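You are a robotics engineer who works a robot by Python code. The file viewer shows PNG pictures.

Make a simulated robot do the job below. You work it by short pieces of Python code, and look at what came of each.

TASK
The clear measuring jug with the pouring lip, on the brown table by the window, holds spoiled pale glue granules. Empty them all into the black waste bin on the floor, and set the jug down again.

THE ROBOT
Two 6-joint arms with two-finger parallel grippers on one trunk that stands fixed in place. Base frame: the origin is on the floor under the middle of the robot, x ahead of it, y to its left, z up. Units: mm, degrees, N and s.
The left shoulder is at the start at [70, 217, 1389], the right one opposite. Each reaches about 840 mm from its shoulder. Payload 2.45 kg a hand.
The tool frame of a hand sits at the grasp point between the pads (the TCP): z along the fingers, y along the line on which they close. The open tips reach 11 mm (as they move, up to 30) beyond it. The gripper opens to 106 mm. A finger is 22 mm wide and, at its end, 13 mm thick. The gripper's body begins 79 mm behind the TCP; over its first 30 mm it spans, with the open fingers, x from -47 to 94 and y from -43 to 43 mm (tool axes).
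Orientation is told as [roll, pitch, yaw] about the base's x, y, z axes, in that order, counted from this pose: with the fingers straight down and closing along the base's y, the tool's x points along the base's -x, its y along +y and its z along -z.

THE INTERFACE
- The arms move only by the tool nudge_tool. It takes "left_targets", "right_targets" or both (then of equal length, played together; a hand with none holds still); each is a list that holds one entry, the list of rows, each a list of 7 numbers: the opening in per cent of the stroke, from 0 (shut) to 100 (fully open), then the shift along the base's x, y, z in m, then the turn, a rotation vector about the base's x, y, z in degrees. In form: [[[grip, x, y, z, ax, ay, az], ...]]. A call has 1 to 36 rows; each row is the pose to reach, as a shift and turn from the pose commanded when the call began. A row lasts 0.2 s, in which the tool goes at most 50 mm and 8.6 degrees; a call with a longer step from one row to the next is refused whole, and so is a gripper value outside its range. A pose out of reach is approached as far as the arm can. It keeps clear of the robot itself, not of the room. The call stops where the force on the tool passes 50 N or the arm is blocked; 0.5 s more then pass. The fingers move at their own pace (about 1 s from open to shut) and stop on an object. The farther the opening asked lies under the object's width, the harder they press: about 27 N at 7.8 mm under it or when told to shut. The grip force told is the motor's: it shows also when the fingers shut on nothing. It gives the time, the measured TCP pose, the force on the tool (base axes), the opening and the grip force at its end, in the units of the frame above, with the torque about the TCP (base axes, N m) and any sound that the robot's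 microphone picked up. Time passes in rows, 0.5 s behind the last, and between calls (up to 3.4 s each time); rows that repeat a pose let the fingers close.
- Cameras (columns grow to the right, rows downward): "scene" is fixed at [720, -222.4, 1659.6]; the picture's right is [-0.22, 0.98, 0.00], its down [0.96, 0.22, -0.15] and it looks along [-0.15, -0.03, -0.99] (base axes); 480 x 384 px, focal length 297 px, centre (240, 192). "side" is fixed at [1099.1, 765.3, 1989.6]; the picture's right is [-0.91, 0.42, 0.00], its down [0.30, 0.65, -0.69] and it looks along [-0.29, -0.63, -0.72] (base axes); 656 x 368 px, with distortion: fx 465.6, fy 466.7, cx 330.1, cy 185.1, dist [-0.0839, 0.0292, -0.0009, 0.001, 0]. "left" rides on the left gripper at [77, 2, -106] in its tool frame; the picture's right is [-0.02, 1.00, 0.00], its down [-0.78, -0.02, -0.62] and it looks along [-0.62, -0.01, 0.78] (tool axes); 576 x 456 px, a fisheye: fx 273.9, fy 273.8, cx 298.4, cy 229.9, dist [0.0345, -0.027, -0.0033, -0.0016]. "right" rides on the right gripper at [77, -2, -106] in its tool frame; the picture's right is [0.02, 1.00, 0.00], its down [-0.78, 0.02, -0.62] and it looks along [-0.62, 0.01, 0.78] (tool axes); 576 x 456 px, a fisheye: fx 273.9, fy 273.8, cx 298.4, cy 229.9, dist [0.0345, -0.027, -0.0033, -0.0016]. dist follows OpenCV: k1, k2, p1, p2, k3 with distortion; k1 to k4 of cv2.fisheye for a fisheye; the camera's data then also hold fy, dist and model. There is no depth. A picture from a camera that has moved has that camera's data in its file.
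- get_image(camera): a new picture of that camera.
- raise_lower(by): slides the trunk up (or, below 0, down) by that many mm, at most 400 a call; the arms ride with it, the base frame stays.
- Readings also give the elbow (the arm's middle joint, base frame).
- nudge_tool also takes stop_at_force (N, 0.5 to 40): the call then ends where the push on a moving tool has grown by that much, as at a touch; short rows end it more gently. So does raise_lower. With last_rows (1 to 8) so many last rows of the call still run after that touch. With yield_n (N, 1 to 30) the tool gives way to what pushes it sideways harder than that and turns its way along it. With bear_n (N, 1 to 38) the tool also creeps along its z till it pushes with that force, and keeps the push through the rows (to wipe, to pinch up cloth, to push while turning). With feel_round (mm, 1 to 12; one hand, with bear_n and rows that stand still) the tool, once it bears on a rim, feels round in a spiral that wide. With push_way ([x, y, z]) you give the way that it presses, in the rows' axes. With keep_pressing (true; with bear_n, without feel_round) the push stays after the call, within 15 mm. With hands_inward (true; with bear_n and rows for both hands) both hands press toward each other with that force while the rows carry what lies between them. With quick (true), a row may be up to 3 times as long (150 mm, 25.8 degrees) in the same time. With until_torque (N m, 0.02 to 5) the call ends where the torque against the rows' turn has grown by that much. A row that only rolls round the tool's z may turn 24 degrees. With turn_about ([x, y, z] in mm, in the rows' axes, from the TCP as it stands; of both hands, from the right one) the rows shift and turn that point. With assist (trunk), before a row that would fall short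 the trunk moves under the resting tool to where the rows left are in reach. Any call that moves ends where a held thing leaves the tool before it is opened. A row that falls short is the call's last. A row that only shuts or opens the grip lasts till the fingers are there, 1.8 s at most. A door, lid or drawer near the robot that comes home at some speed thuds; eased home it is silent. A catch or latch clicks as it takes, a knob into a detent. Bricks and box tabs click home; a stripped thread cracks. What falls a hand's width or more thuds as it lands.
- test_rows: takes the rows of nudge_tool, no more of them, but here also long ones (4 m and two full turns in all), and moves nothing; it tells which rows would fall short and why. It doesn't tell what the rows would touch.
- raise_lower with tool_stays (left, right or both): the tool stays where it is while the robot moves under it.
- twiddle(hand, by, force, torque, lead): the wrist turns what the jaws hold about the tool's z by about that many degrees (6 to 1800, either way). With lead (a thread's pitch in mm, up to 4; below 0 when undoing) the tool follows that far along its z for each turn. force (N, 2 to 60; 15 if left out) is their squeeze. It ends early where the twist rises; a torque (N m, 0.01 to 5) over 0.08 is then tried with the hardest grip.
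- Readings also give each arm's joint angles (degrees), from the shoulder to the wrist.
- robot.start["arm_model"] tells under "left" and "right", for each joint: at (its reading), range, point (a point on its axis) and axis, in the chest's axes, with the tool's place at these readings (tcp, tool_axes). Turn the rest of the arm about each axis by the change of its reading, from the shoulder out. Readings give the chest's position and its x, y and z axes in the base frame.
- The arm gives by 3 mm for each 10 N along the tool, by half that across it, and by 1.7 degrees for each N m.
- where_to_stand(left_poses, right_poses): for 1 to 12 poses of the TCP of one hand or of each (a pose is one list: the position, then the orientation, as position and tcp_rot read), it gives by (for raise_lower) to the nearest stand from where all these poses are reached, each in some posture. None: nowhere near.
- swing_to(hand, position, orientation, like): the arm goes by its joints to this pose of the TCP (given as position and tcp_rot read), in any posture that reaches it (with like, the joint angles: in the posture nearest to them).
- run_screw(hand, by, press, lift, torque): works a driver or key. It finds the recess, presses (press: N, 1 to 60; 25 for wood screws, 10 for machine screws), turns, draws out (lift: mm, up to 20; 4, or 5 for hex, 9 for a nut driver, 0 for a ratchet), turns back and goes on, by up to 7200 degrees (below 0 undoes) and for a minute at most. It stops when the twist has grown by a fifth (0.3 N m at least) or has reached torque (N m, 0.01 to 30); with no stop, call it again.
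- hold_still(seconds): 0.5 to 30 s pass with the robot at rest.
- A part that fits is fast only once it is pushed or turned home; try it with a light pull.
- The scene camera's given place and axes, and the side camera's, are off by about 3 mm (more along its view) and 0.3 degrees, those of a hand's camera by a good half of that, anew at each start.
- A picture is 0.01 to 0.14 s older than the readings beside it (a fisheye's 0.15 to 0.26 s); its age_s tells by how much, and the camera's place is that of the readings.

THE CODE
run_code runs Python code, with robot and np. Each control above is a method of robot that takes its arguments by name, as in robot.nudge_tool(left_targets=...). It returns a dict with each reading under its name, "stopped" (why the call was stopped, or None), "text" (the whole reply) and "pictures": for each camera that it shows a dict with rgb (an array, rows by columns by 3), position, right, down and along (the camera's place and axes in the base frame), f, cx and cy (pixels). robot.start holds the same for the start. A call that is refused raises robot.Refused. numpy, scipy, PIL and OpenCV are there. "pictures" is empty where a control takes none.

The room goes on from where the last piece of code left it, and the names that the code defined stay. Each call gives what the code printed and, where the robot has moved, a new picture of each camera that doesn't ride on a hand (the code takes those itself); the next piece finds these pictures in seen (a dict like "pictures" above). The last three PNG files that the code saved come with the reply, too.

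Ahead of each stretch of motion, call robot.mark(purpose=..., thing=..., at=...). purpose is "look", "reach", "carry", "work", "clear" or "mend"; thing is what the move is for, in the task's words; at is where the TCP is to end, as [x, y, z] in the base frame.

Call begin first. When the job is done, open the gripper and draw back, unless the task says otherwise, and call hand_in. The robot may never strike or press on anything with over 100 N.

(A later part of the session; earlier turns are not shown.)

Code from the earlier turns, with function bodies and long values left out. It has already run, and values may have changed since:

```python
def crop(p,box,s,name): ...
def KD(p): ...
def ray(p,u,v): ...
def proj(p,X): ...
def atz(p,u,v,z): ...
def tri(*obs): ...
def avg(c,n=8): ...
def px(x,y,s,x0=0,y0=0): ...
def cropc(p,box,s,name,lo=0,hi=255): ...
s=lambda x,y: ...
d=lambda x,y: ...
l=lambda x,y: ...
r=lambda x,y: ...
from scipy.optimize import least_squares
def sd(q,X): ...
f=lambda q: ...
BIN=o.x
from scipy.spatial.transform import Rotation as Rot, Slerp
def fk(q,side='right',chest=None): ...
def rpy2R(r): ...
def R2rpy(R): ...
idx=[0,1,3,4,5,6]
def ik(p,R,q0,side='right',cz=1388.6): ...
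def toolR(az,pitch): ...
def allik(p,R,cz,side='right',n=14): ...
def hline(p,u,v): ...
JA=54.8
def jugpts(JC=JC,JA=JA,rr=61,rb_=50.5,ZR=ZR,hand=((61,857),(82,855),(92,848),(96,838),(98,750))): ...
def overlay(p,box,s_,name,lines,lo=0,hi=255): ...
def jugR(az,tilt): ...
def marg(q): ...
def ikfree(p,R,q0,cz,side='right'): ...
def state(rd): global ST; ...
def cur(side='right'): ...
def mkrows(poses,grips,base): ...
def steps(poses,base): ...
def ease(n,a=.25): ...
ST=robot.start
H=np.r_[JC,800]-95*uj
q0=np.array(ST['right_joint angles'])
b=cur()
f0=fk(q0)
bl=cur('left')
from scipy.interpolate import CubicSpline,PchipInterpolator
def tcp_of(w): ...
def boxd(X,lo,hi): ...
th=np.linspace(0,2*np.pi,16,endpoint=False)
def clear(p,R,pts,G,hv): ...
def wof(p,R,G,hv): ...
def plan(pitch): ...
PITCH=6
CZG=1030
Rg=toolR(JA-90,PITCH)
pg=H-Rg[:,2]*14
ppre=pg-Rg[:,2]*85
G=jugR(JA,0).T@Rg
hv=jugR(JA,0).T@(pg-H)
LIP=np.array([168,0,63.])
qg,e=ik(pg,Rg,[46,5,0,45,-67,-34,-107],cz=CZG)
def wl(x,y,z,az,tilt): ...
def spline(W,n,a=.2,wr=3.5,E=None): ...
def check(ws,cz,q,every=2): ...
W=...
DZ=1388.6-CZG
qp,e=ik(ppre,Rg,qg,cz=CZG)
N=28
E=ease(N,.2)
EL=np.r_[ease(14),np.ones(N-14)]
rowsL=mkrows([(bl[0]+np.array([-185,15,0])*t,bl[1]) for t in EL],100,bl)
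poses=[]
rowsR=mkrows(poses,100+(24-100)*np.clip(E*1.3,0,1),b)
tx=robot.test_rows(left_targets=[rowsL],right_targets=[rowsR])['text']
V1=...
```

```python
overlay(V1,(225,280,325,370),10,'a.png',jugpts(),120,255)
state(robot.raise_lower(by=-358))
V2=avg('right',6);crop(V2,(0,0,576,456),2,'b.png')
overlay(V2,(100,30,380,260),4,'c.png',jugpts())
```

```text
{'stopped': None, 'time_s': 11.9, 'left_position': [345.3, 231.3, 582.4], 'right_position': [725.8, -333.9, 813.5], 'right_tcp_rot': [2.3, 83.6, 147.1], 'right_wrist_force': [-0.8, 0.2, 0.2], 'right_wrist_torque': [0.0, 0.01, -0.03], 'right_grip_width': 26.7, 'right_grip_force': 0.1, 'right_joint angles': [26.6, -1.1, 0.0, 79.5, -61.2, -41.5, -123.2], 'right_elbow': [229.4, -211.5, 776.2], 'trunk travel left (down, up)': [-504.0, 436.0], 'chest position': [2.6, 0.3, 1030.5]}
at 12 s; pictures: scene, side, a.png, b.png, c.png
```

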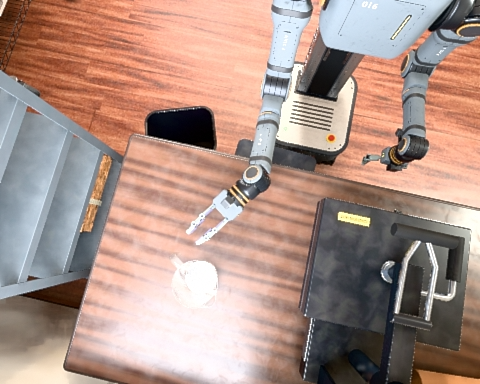

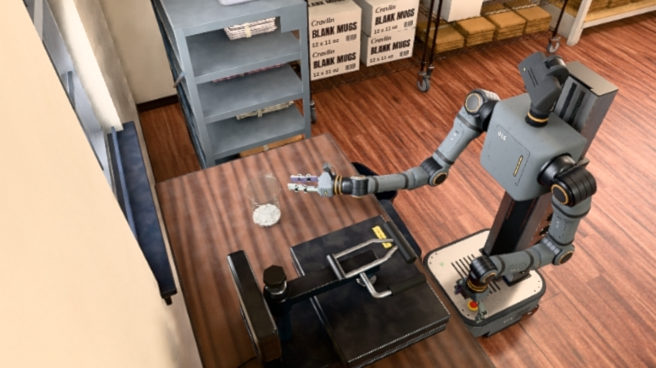

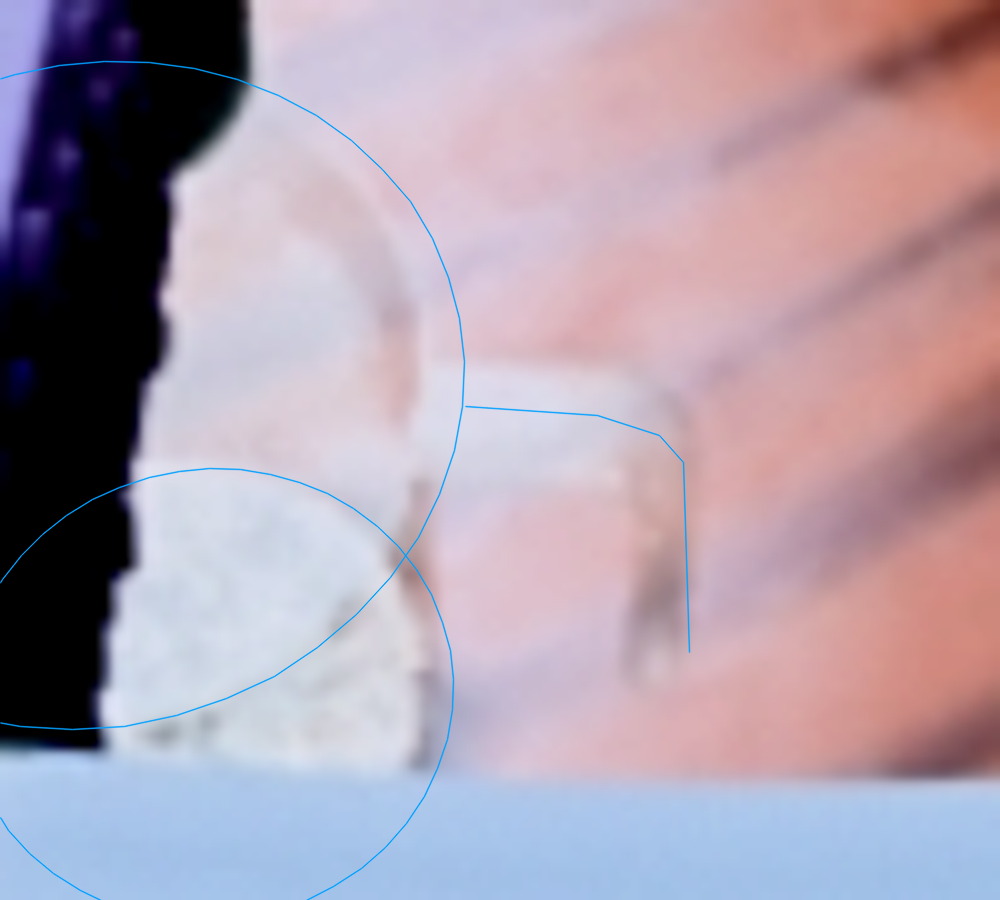

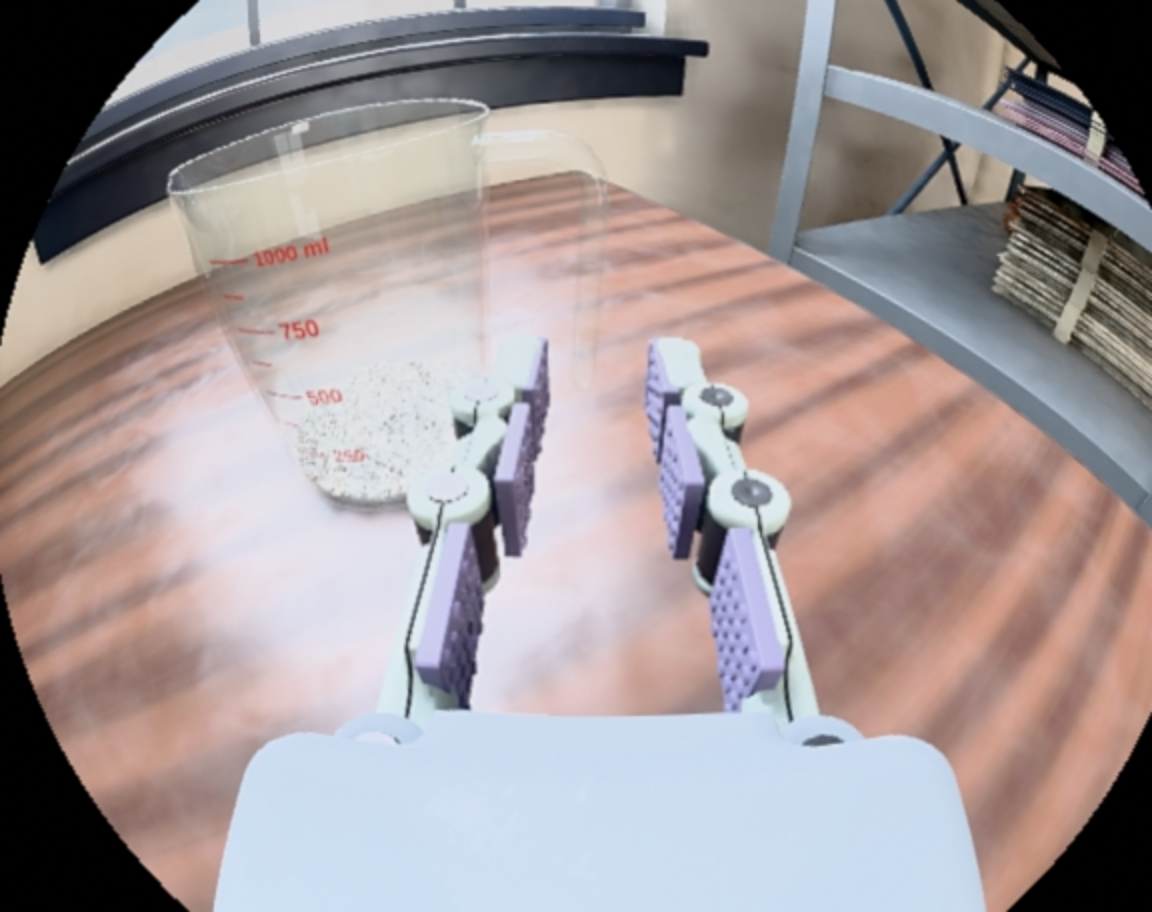

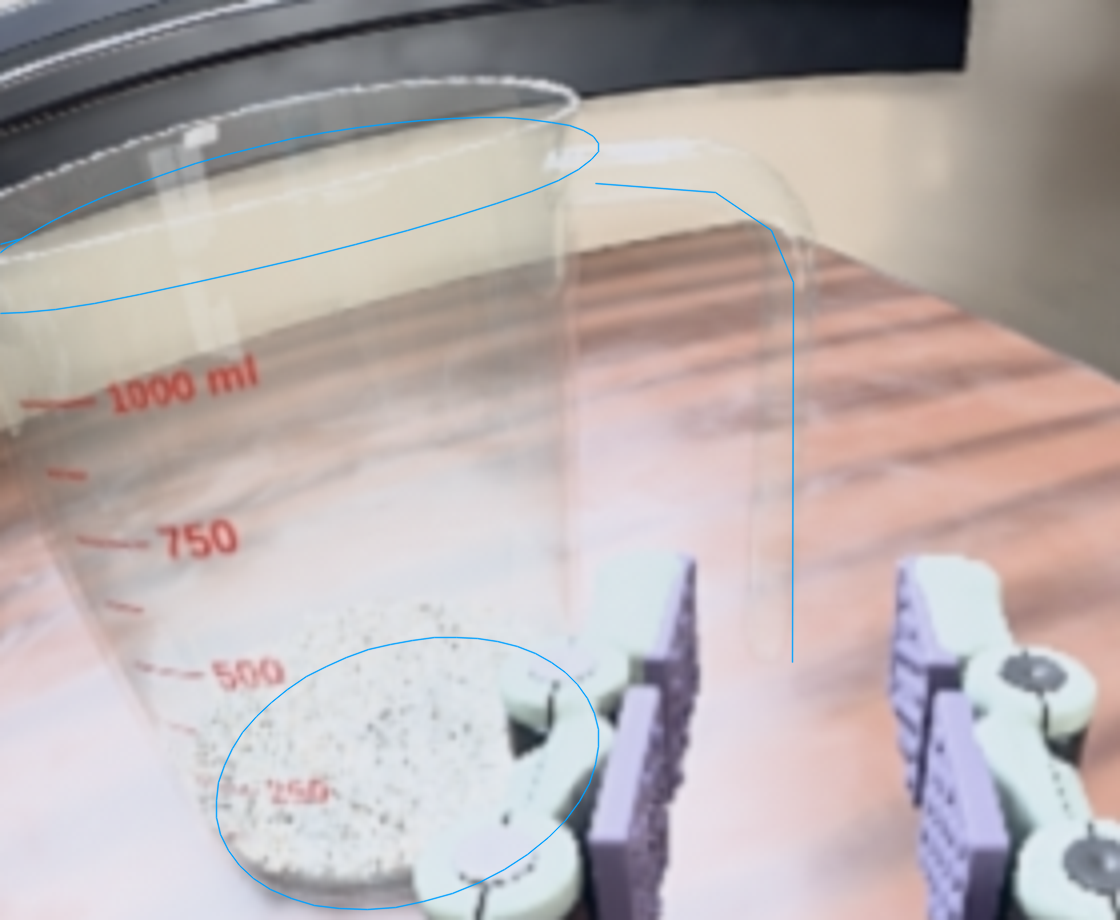

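```python
v1=lambda x,y:(V1,*px(x,y,10,225,280));v2=lambda x,y:(V2,*px(x,y,4,100,30));v2b=lambda x,y:(V2,*px(x,y,2))
pc,Rc=cur();T=lambda X:Rc.T@(np.array(X)-pc)
for nm,o in [('end',(v1(652,660),v2(770,640))),('top',(v1(560,425),v2(680,172))),('root',(v1(425,420),v2(578,178)))]:
    X,e=tri(*o);print(nm,X,e,T(X))
# rim circle
obs=[v2(*a) for a in [(580,100),(540,82),(480,77),(400,83),(300,100),(200,125),(100,156),(0,193),(0,261),(100,238),(230,208),(400,165),(500,137),(560,116)]]+[v1(*a) for a in [(418,340),(400,240),(340,165),(270,125)]]+[s(*a) for a in [(215,510),(680,500),(445,735),(300,690),(250,400)]]
o=least_squares(lambda x:[np.linalg.norm(atz(*a,x[3])[:2]-x[:2])-x[2] for a in obs],[863,-312,60,868]);print(o.x,o.fun.round(1));RIM=o.x
# points on the handle's plane, in tool axes
n=np.array([np.cos(np.radians(JA-90)),np.sin(np.radians(JA-90)),0])
def onplane(ob,P0=H):
    o_,d_=ray(*ob);return o_+d_*((P0-o_)@n)/(d_@n)
for nm,a in [('h in',(756,450)),('h out',(800,450)),('wall',(578,450)),('h in top',(765,280)),('h out top',(813,280)),('h in low',(752,600)),('h out low',(790,600))]:
    X=onplane(v2(*a));print(nm,X,T(X))
for nm,(x,y),xx in [('L tip',(547,339),11),('L tipout',(498,345),9),('L base',(532,393),11),('L kn',(450,402),11),('L kn2',(407,497),11),('R tip',(651,341),11),('R base',(664,394),11),('R kn',(748,403),11)]:
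    o_,d_=ray(*v2b(x,y));o_=T(o_);d_=Rc.T@d_;print(nm,o_+d_*(xx-o_[0])/d_[0])
cropc(V2,(220,50,330,210),7,'a.png',140,240)
```

```text
end [ 805.3 -383.9  760.3] [1.1, 1.1] [-42.4   -5.18  99.13]
top [ 815.5 -372.   859.7] [0.0, 0.0] [ 56.61 -20.34  89.52]
root [ 827.6 -356.4  858.8] [1.9, 1.9] [ 55.91 -40.07  90.5 ]
[ 859.58 -307.48   59.54  872.06] [ 1.2  0.7  3.5  1.9 -2.9 -6.2 -2.   9.5  0.1 -0.8  0.5  0.4  0.3  1.1
 -2.9 -1.1 -1.7 -3.5  3.3 -3.2 -0.7  2.6  0. ]
h in [ 811.33 -385.25  802.99] [  0.67  -7.36 100.04]
h out [ 806.33 -392.33  803.21] [  0.84   1.3  100.02]
wall [ 831.79 -356.25  802.88] [  0.72 -42.86 100.04]
h in top [ 810.55 -386.35  838.31] [35.77 -5.86 96.1 ]
h out top [ 805.55 -393.43  838.54] [35.95  2.81 96.08]
h in low [ 811.72 -384.69  766.78] [-35.31  -8.2  104.07]
h out low [ 806.98 -391.41  767.  ] [-35.13   0.01 104.05]
L tip [ 11.   -13.44  28.71]
L tipout [  9.   -27.14  28.94]
L base [ 11.   -14.63   0.31]
L kn [ 11.   -33.03  -3.79]
L kn2 [ 11.   -34.21 -35.81]
R tip [11.   14.93 28.82]
R base [11.   15.71  1.03]
R kn [11.   35.18 -1.68]
at 12 s; pictures: a.png
```

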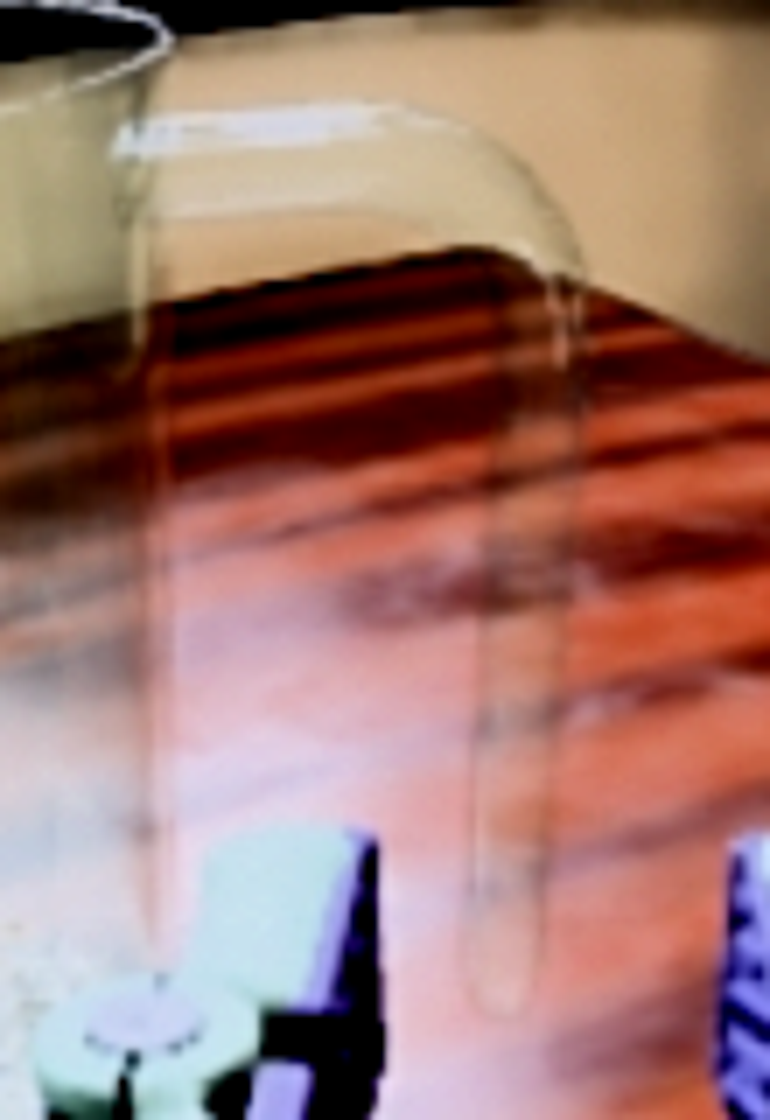

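```python
H=pc+Rc@np.array([3.5,-3.5,95.6]);print(H)
Rg=toolR(JA-90,PITCH)@Rot.from_euler('z',1.8,degrees=True).as_matrix()
pg=H-Rg[:,2]*15;print(pg,T(pg))
b=cur();sl=Slerp([0,1],Rot.from_matrix([b[1],Rg]));dl=T(pg)
E=ease(9,.35);poses=[]
for t in E:
    k=min(1,t*1.8);poses.append((b[0]+b[1]@(dl*[k,k,t]),sl(k).as_matrix()))
rows=mkrows(poses,20,b)
tx=robot.test_rows(right_targets=[rows])['text'];print(tx)
if tx.startswith('every row'):
    robot.mark(purpose='reach',thing='handle of the clear measuring jug',at=pg.round().tolist())
    state(robot.nudge_tool(right_targets=[rows]))
    V3=avg('right',6);crop(V3,(0,0,576,456),2,'a.png');cropc(V3,(200,20,400,290),4,'b.png',120,250)
    pc,Rc=cur();print(T(H))
```

```text
[ 805.76 -386.04  806.31]
[ 793.57 -377.44  807.88] [ 3.4 -3.5 80.6]
every row is in reach
{'stopped': None, 'time_s': 14.2, 'left_position': [343.9, 231.3, 583.9], 'right_position': [793.4, -377.4, 805.3], 'right_tcp_rot': [-18.1, 83.9, 126.7], 'right_wrist_force': [0.0, -0.1, 0.1], 'right_wrist_torque': [0.0, 0.0, -0.01], 'right_grip_width': 20.9, 'right_grip_force': 0.1, 'right_joint angles': [42.1, 4.0, 0.0, 52.9, -69.2, -34.3, -105.6], 'right_elbow': [292.9, -237.2, 831.6], "right joints allow a turn about the tool's z of": [270.0, -60.0], 'trunk travel left (down, up)': [-504.0, 436.0], 'chest position': [3.0, 0.2, 1030.5]}
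[ 2.53 -0.13 14.9 ]
at 14 s; pictures: scene, side, a.png, b.png
```

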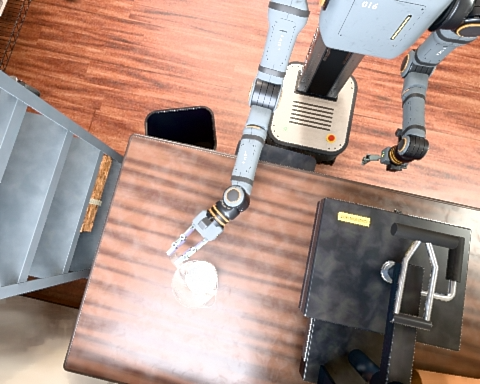

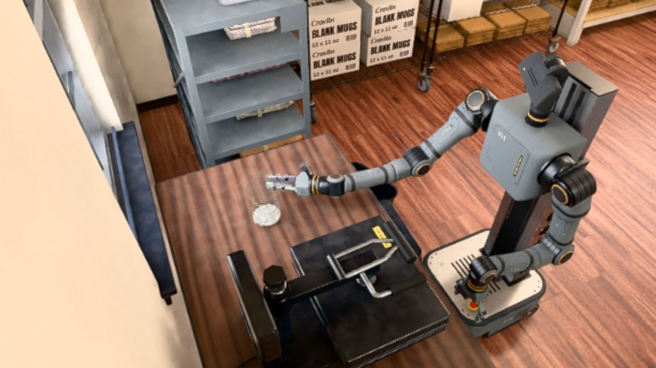

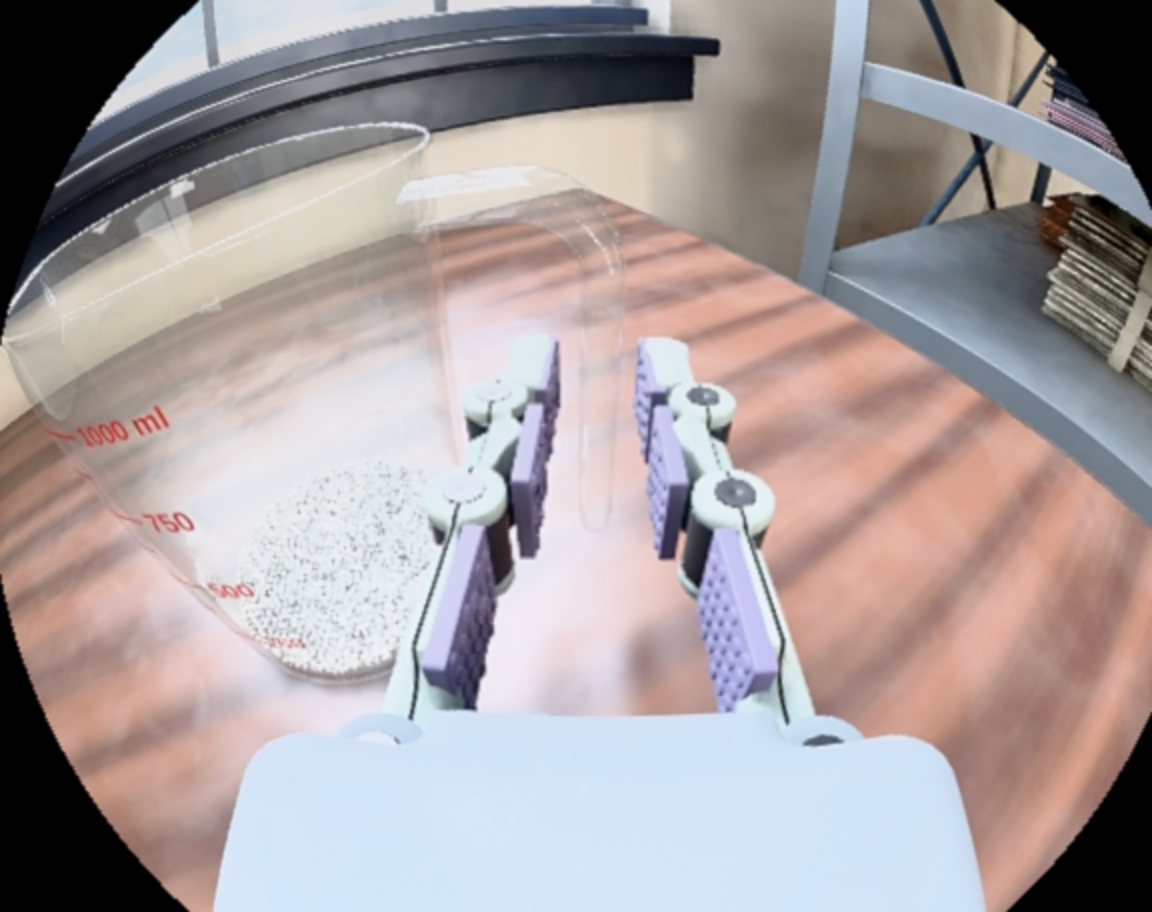

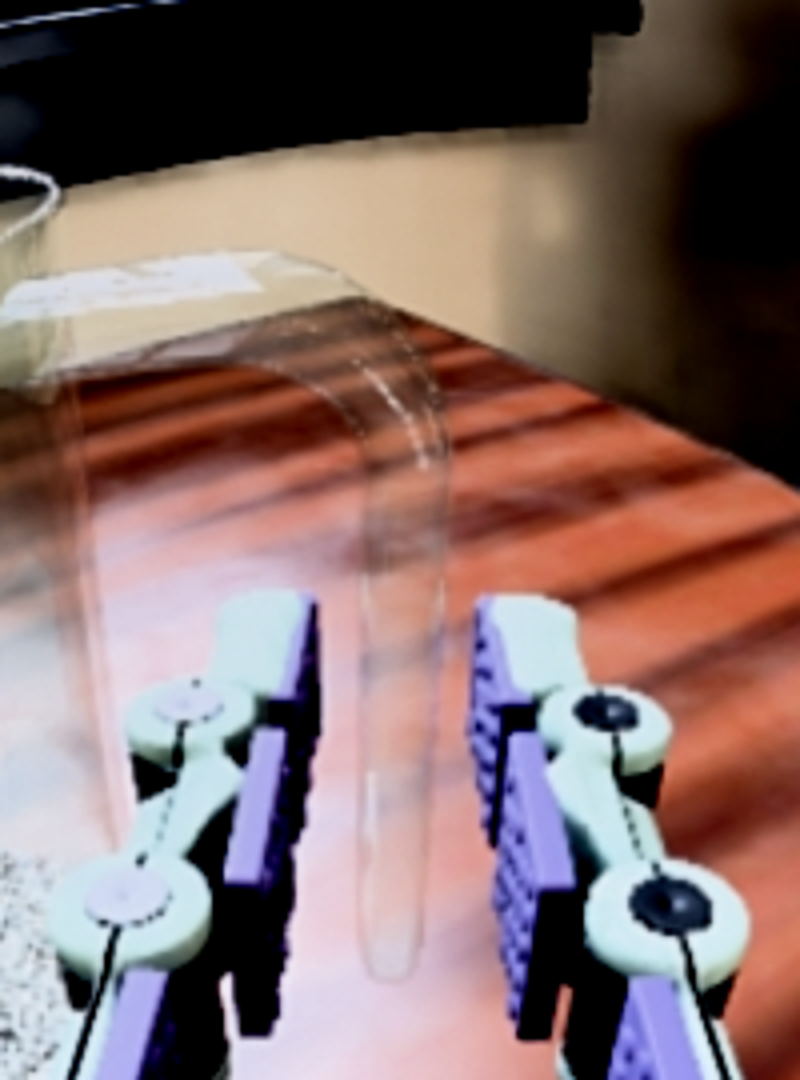

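```python
v3=lambda x,y:(V3,*px(x,y,2))
Xe,e1=tri(v1(652,660),v2(770,640),v3(595,508));Xt,e2=tri(v1(560,425),v2(680,172),v3(510,196))
print(T(Xe),e1,T(Xt),e2)
zz=np.interp(0,[T(Xe)[0],T(Xt)[0]],[T(Xe)[2],T(Xt)[2]]);print('depth on pad',zz)
if 9<zz<20:
    state(robot.nudge_tool(right_targets=[[[0,0,0,0,0,0,0]]*3]))
    V4=avg('right',4);crop(V4,(0,0,576,456),2,'a.png');GR=cur()
```

```text
[-42.72  -0.14  18.1 ] [1.1, 1.3, 1.1] [ 54.92 -19.26   9.32] [0.3, 0.3, 0.6]
depth on pad 14.259496154084951
{'stopped': None, 'time_s': 15.4, 'left_position': [344.0, 231.3, 583.8], 'right_position': [794.5, -375.4, 804.8], 'right_tcp_rot': [-18.1, 83.8, 126.7], 'right_wrist_force': [0.3, -0.5, -0.2], 'right_mean force': [0.01, -0.3, -0.11], 'right_wrist_torque': [0.0, 0.0, 0.01], 'right_grip_width': 9.5, 'right_grip_force': 27.3, 'right_joint angles': [42.2, 4.1, 0.0, 52.8, -69.0, -34.3, -105.7], 'right_elbow': [291.1, -238.2, 833.5], "right joints allow a turn about the tool's z of": [270.0, -60.0], 'trunk travel left (down, up)': [-504.0, 436.0], 'chest position': [3.0, 0.1, 1030.5]}
at 15 s; pictures: scene, side, a.png
```

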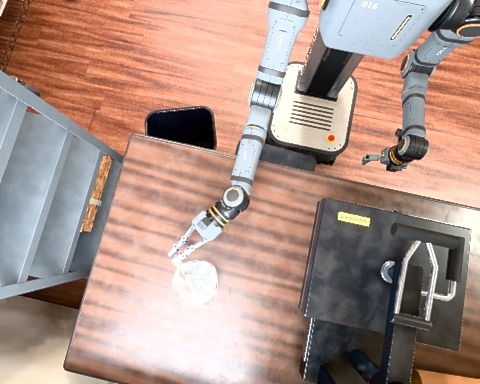

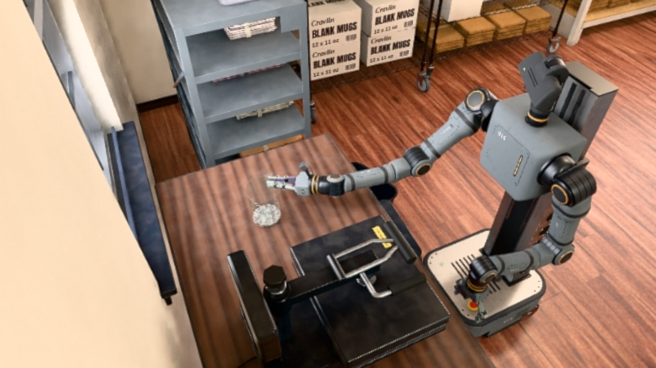

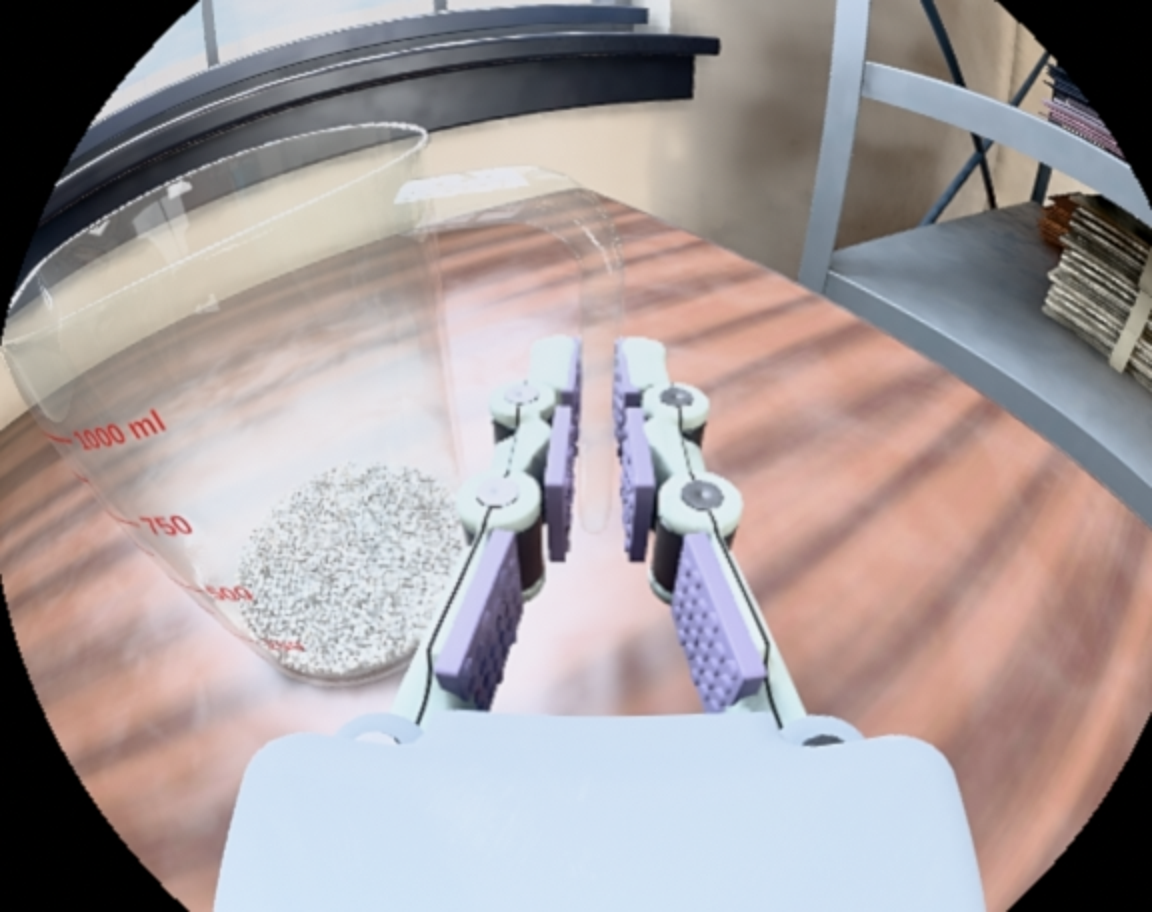

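```python
robot.mark(purpose='carry',thing='clear measuring jug',at=[250,-660,690])
state(robot.raise_lower(by=110))
V5=avg('right',4);crop(V5,(0,0,576,456),2,'a.png')
```

```text
{'stopped': None, 'time_s': 17.4, 'left_position': [345.3, 230.3, 692.6], 'right_position': [794.3, -378.3, 915.2], 'right_tcp_rot': [-17.2, 83.6, 127.6], 'right_wrist_force': [-0.5, 0.3, -1.5], 'right_wrist_torque': [-0.13, 0.13, 0.01], 'right_grip_width': 9.5, 'right_grip_force': 26.5, 'right_joint angles': [42.2, 4.0, 0.0, 52.8, -68.7, -34.4, -106.1], 'right_elbow': [290.1, -237.8, 939.2], 'trunk travel left (down, up)': [-614.0, 326.0], 'chest position': [3.5, -0.1, 1142.0]}
at 17 s; pictures: scene, side, a.png
```

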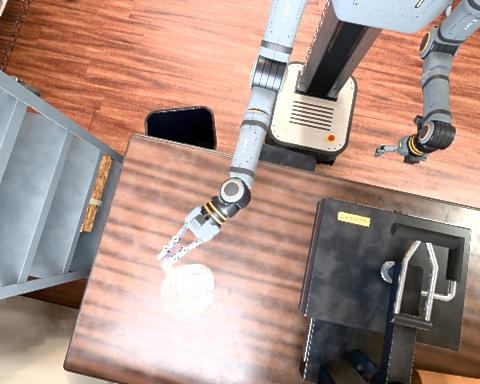

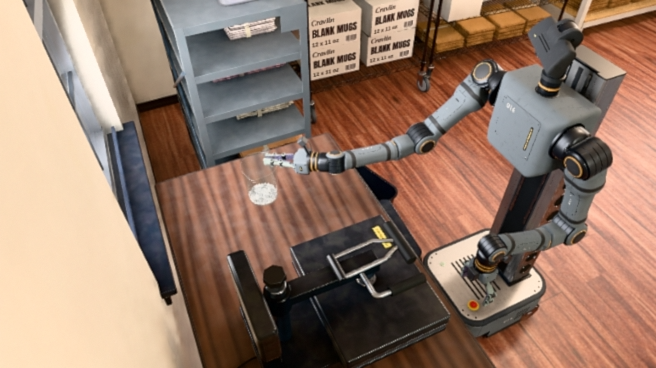

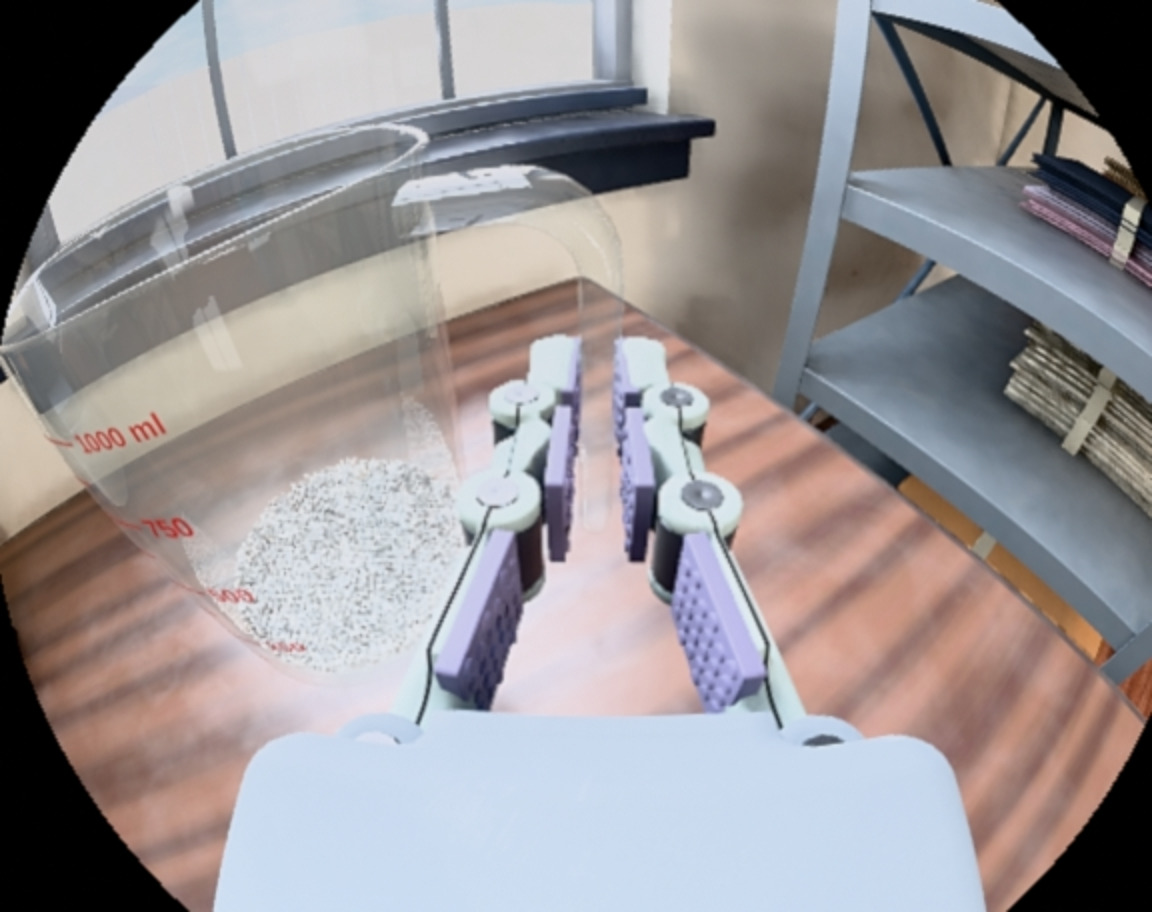

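```python
Hg=np.array([805.9,-386,803.5]);G=jugR(JA,0).T@GR[1];hv=jugR(JA,0).T@(np.array([793.8,-377.3,805.1])-Hg);LIP=np.array([168,0,68.])
JP=np.array([[95+r_*np.cos(t),r_*np.sin(t),z] for r_,z in((51,-86),(56,-10),(61,69)) for t in th]+[[168,0,68],[-5,0,-52]])
b=cur();Hh,az,tilt,lean,lip=wof(*b,G,hv);print(Hh,az,tilt,lean);CZ=1142
w0=(*Hh,az,tilt)
WP=wl(340,-588,480,38,58)
Wc=[w0,(625,-460,885,43,0),(450,-540,858,25,0),(335,-598,832,16,0),(275,-635,765,17,6),(252,-662,680,26,27),WP]
wsC=spline(Wc,32,.22)
qn=np.array(ST['right_joint angles']);qe=check(wsC,CZ,qn)
Wp=[WP,wl(312,-601,425,45,83),wl(308,-605,415,52,108),wl(312,-603,432,60,133)]
wsP=spline(Wp,24,.15);print();_=check(wsP,CZ,qe,3)
pC=[tcp_of(w) for w in wsC];print(steps(pC,b))
print(robot.test_rows(right_targets=[mkrows(pC,0,b)])['text'])
print(robot.test_rows(right_targets=[mkrows(pC[1::2]+[tcp_of(w) for w in wsP[1::2]],0,b)])['text'])
```

```text
[ 806.4  -387.    913.54] 54.805369159907066 0.033462198614055715 0.2205251743564985
[ 793. -392.  911.   54.    0.] lip [ 891. -256.  979.] [  40.    5.   56.  -68.  -35. -107.] 28 0 [105. 339. 260. 529. 166. 517.]
[ 754. -407.  905.   52.    0.] lip [ 858. -274.  973.] [  31.    6.   68.  -63.  -39. -111.] 29 0 [ 99. 324. 238. 504. 175. 489.]
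[ 700. -429.  897.   49.    0.] lip [ 811. -303.  965.] [  22.    9.   81.  -59.  -44. -113.] 32 0 [ 91. 301. 215. 484. 189. 461.]
[ 639. -454.  887.   44.    0.] lip [ 760. -337.  955.] [  12.   13.   92.  -57.  -50. -111.] 36 0 [ 81. 276. 201. 475. 211. 441.]
[ 580. -480.  878.   39.    0.] lip [ 711. -374.  946.] [   3.   18.  100.  -56.  -57. -107.] 41 0 [ 72. 249. 196. 477. 238. 428.]
[ 522. -506.  870.   32.    0.] lip [ 664. -416.  938.] [  -5.   23.  106.  -55.  -65. -101.] 38 0 [ 64. 221. 202. 470. 265. 409.]
[ 464. -533.  861.   26.    0.] lip [ 615. -459.  929.] [-13.  31. 110. -53. -74. -94.] 34 0 [ 55. 188. 214. 453. 298. 395.]
[ 404. -562.  850.   21.    0.] lip [ 561. -503.  918.] [-23.  41. 113. -47. -84. -84.] 31 0 [ 44. 150. 218. 442. 336. 384.]
[ 346. -592.  836.   16.    0.] lip [ 508. -545.  904.] [-35.  54. 115. -38. -93. -69.] 22 0 [ 30. 121. 216. 436. 381. 370.]
[ 298. -619.  801.   16.    2.] lip [ 462. -571.  863.] [-45.  60. 111. -36. -91. -57.] 21 0 [ 26. 117. 208. 411. 433. 330.]
[ 270. -641.  750.   18.    8.] lip [ 437. -587.  793.] [-44.  50. 101. -46. -81. -60.] 22 0 [ 50. 118. 195. 371. 470. 264.]
[ 257. -656.  702.   23.   21.] lip [ 424. -585.  707.] [-41.  42.  89. -58. -70. -66.] 25 0 [ 39. 121. 195. 331. 505. 190.]
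[ 246. -667.  657.   29.   34.] lip [ 401. -582.  621.] [-36.  36.  74. -73. -61. -69.] 30 0 [ 62. 132. 207. 309. 537. 125.]
[ 235. -674.  620.   33.   46.] lip [ 373. -583.  547.] [-29.  31.  59. -88. -56. -68.] 37 0 [ 95. 146. 224. 300. 561.  75.]
[ 227. -678.  595.   37.   55.] lip [ 349. -586.  497.] [ -22.   29.   44. -102.  -56.  -64.] 42 0 [127. 159. 222. 277. 571.  46.]
[ 224. -678.  586.   38.   58.] lip [ 340. -588.  480.] [ -19.   28.   38. -107.  -57.  -62.] 36 0 [139. 164. 224. 268. 576.  37.]

[ 230. -676.  585.   40.   65.] lip [ 331. -591.  460.] [ -17.   27.   33. -112.  -58.  -66.] 31 0 [145. 165. 220. 260. 569.  36.]
[ 243. -668.  583.   43.   78.] lip [ 317. -598.  434.] [ -13.   27.   28. -119.  -60.  -74.] 26 0 [152. 167. 213. 253. 554.  42.]
[ 259. -656.  585.   47.   89.] lip [ 308. -604.  418.] [ -11.   26.   26. -123.  -61.  -84.] 24 0 [151. 167. 199. 249. 545.  38.]
[ 280. -636.  591.   49.   99.] lip [ 308. -605.  414.] [ -14.   25.   33. -123.  -61.  -97.] 31 0 [143. 165. 176. 230. 533.  34.]
[ 301. -614.  596.   52.  109.] lip [ 308. -605.  415.] [ -15.   25.   38. -125.  -60. -109.] 36 0 [136. 167. 153. 213. 508.  35.]
[ 319. -590.  599.   55.  118.] lip [ 308. -606.  419.] [ -15.   23.   40. -128.  -61. -119.] 36 0 [133. 170. 131. 198. 490.  39.]
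[ 336. -563.  601.   58.  128.] lip [ 310. -605.  426.] [ -16.   22.   43. -132.  -61. -129.] 32 0 [117. 168. 111. 185. 475.  46.]
[ 344. -547.  601.   60.  133.] lip [ 312. -603.  432.] [ -16.   21.   44. -134.  -61. -135.] 30 0 [108. 168. 101. 179. 465.  52.]
(np.float64(35.69080682656589), np.float64(7.332984593202204))
every row is in reach
every row is in reach
at 17 s; pictures: scene, side
```

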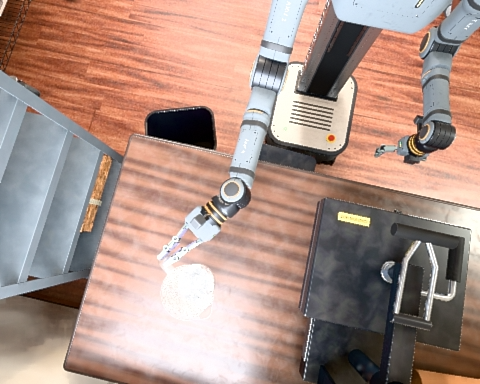

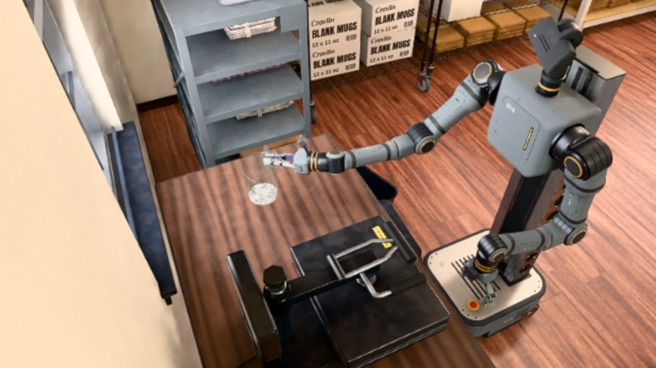

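```python
WP=wl(338,-586,490,38,56)
Wc=[w0,(625,-455,890,43,0),(450,-530,868,24,0),(322,-588,840,14,0),(256,-626,765,15,6),(238,-656,680,25,27),WP]
wsC=spline(Wc,33,.22);qe=check(wsC,CZ,qn,2)
pC=[tcp_of(w) for w in wsC];print(steps(pC,b));rows=mkrows(pC,0,b)
tx=robot.test_rows(right_targets=[rows])['text'];print(tx)
if tx.startswith('every row'):
    robot.mark(purpose='carry',thing='clear measuring jug',at=pC[-1][0].round().tolist())
    state(robot.nudge_tool(right_targets=[rows]))
    print(wof(*cur(),G,hv))
    V6=avg('right',4)
    def binline(q=BIN):
        cx,cy,a,hx,hy,rr,z=q;o=[]
        for k,(sx,sy) in enumerate([(1,1),(-1,1),(-1,-1),(1,-1),(1,1)]):
            for t in np.linspace(0,np.pi/2,6)+k*np.pi/2:o.append([sx*(hx-rr)+rr*np.cos(t),sy*(hy-rr)+rr*np.sin(t),0])
        o=np.array(o);o=np.concatenate([np.linspace(o[i],o[i+1],5) for i in range(len(o)-1)])
        return o@Rot.from_euler('z',a).as_matrix().T+[cx,cy,z]
    overlay(V6,(0,0,576,456),2,'a.png',[binline()]);overlay(avg('left',3),(0,0,576,456),2,'b.png',[binline()])
```

```text
[ 793. -392.  912.   54.    0.] lip [ 891. -255.  980.] [  40.    5.   56.  -68.  -35. -107.] 28 0 [106. 340. 261. 530. 165. 517.]
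[ 756. -405.  907.   52.    0.] lip [ 859. -272.  975.] [  32.    6.   68.  -63.  -38. -112.] 29 0 [101. 326. 240. 505. 174. 490.]
[ 702. -425.  900.   49.    0.] lip [ 813. -298.  968.] [  22.    9.   81.  -59.  -44. -114.] 32 0 [ 94. 305. 218. 485. 185. 462.]
[ 643. -448.  892.   44.    0.] lip [ 763. -330.  960.] [  12.   12.   92.  -57.  -50. -112.] 35 0 [ 86. 282. 205. 476. 206. 442.]
[ 584. -472.  885.   39.    0.] lip [ 714. -366.  953.] [   4.   16.  100.  -56.  -57. -109.] 39 0 [ 79. 257. 201. 478. 230. 435.]
[ 527. -496.  878.   32.    0.] lip [ 668. -406.  946.] [  -4.   21.  106.  -56.  -66. -104.] 38 0 [ 72. 231. 206. 478. 254. 418.]
[ 469. -521.  871.   26.    0.] lip [ 621. -448.  939.] [-11.  28. 111. -54. -75. -98.] 33 0 [ 65. 199. 216. 462. 283. 405.]
[ 410. -547.  862.   20.    0.] lip [ 568. -490.  930.] [-21.  38. 115. -49. -85. -88.] 29 0 [ 56. 164. 227. 450. 319. 396.]
[ 350. -574.  850.   15.    0.] lip [ 512. -531.  918.] [-32.  50. 118. -41. -95. -75.] 20 0 [ 44. 135. 223. 443. 361. 384.]
[ 300. -599.  825.   14.    1.] lip [ 463. -558.  891.] [-45.  63. 117. -33. -98. -58.] 17 0 [ 28. 130. 219. 428. 410. 357.]
[ 260. -623.  773.   15.    5.] lip [ 427. -578.  826.] [-48.  54. 108. -41. -90. -57.] 18 0 [ 65. 135. 203. 386. 455. 295.]
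[ 246. -641.  726.   18.   14.] lip [ 416. -584.  752.] [-45.  45.  97. -52. -78. -63.] 21 0 [ 57. 134. 195. 346. 487. 228.]
[ 238. -656.  681.   25.   27.] lip [ 402. -580.  665.] [-40.  39.  84. -65. -67. -68.] 26 0 [ 61. 138. 203. 313. 523. 158.]
[ 230. -667.  640.   31.   39.] lip [ 379. -579.  587.] [-35.  34.  69. -79. -59. -68.] 31 0 [ 83. 148. 221. 306. 555. 101.]
[ 223. -675.  609.   35.   49.] lip [ 355. -582.  526.] [-28.  30.  54. -94. -56. -66.] 38 0 [116. 159. 226. 292. 569.  63.]
[ 220. -678.  593.   38.   55.] lip [ 340. -585.  494.] [ -23.   29.   43. -104.  -56.  -62.] 41 0 [135. 166. 227. 275. 577.  44.]
(np.float64(36.083244720903096), np.float64(7.341669357017965))
every row is in reach
{'stopped': None, 'time_s': 24.9, 'left_position': [344.8, 229.9, 693.0], 'right_position': [209.9, -664.1, 593.4], 'right_tcp_rot': [86.0, 36.1, -149.2], 'right_wrist_force': [0.1, -0.5, -2.4], 'right_wrist_torque': [0.0, 0.07, -0.03], 'right_grip_width': 9.5, 'right_grip_force': 26.8, 'right_joint angles': [-23.4, 28.9, 0.0, 43.8, -103.9, -56.6, -62.7], 'right_elbow': [-5.2, -358.4, 890.3], "right joints allow a turn about the tool's z of": [230.0, -110.0], 'trunk travel left (down, up)': [-614.0, 326.0], 'chest position': [1.9, -1.9, 1140.1]}
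(array([ 217.97, -676.71,  592.65]), np.float64(37.97169582481439), np.float64(55.63281903235984), np.float64(-0.17344230661294718), array([ 333.92, -586.61,  489.54]))
at 25 s; pictures: scene, side, a.png, b.png
```

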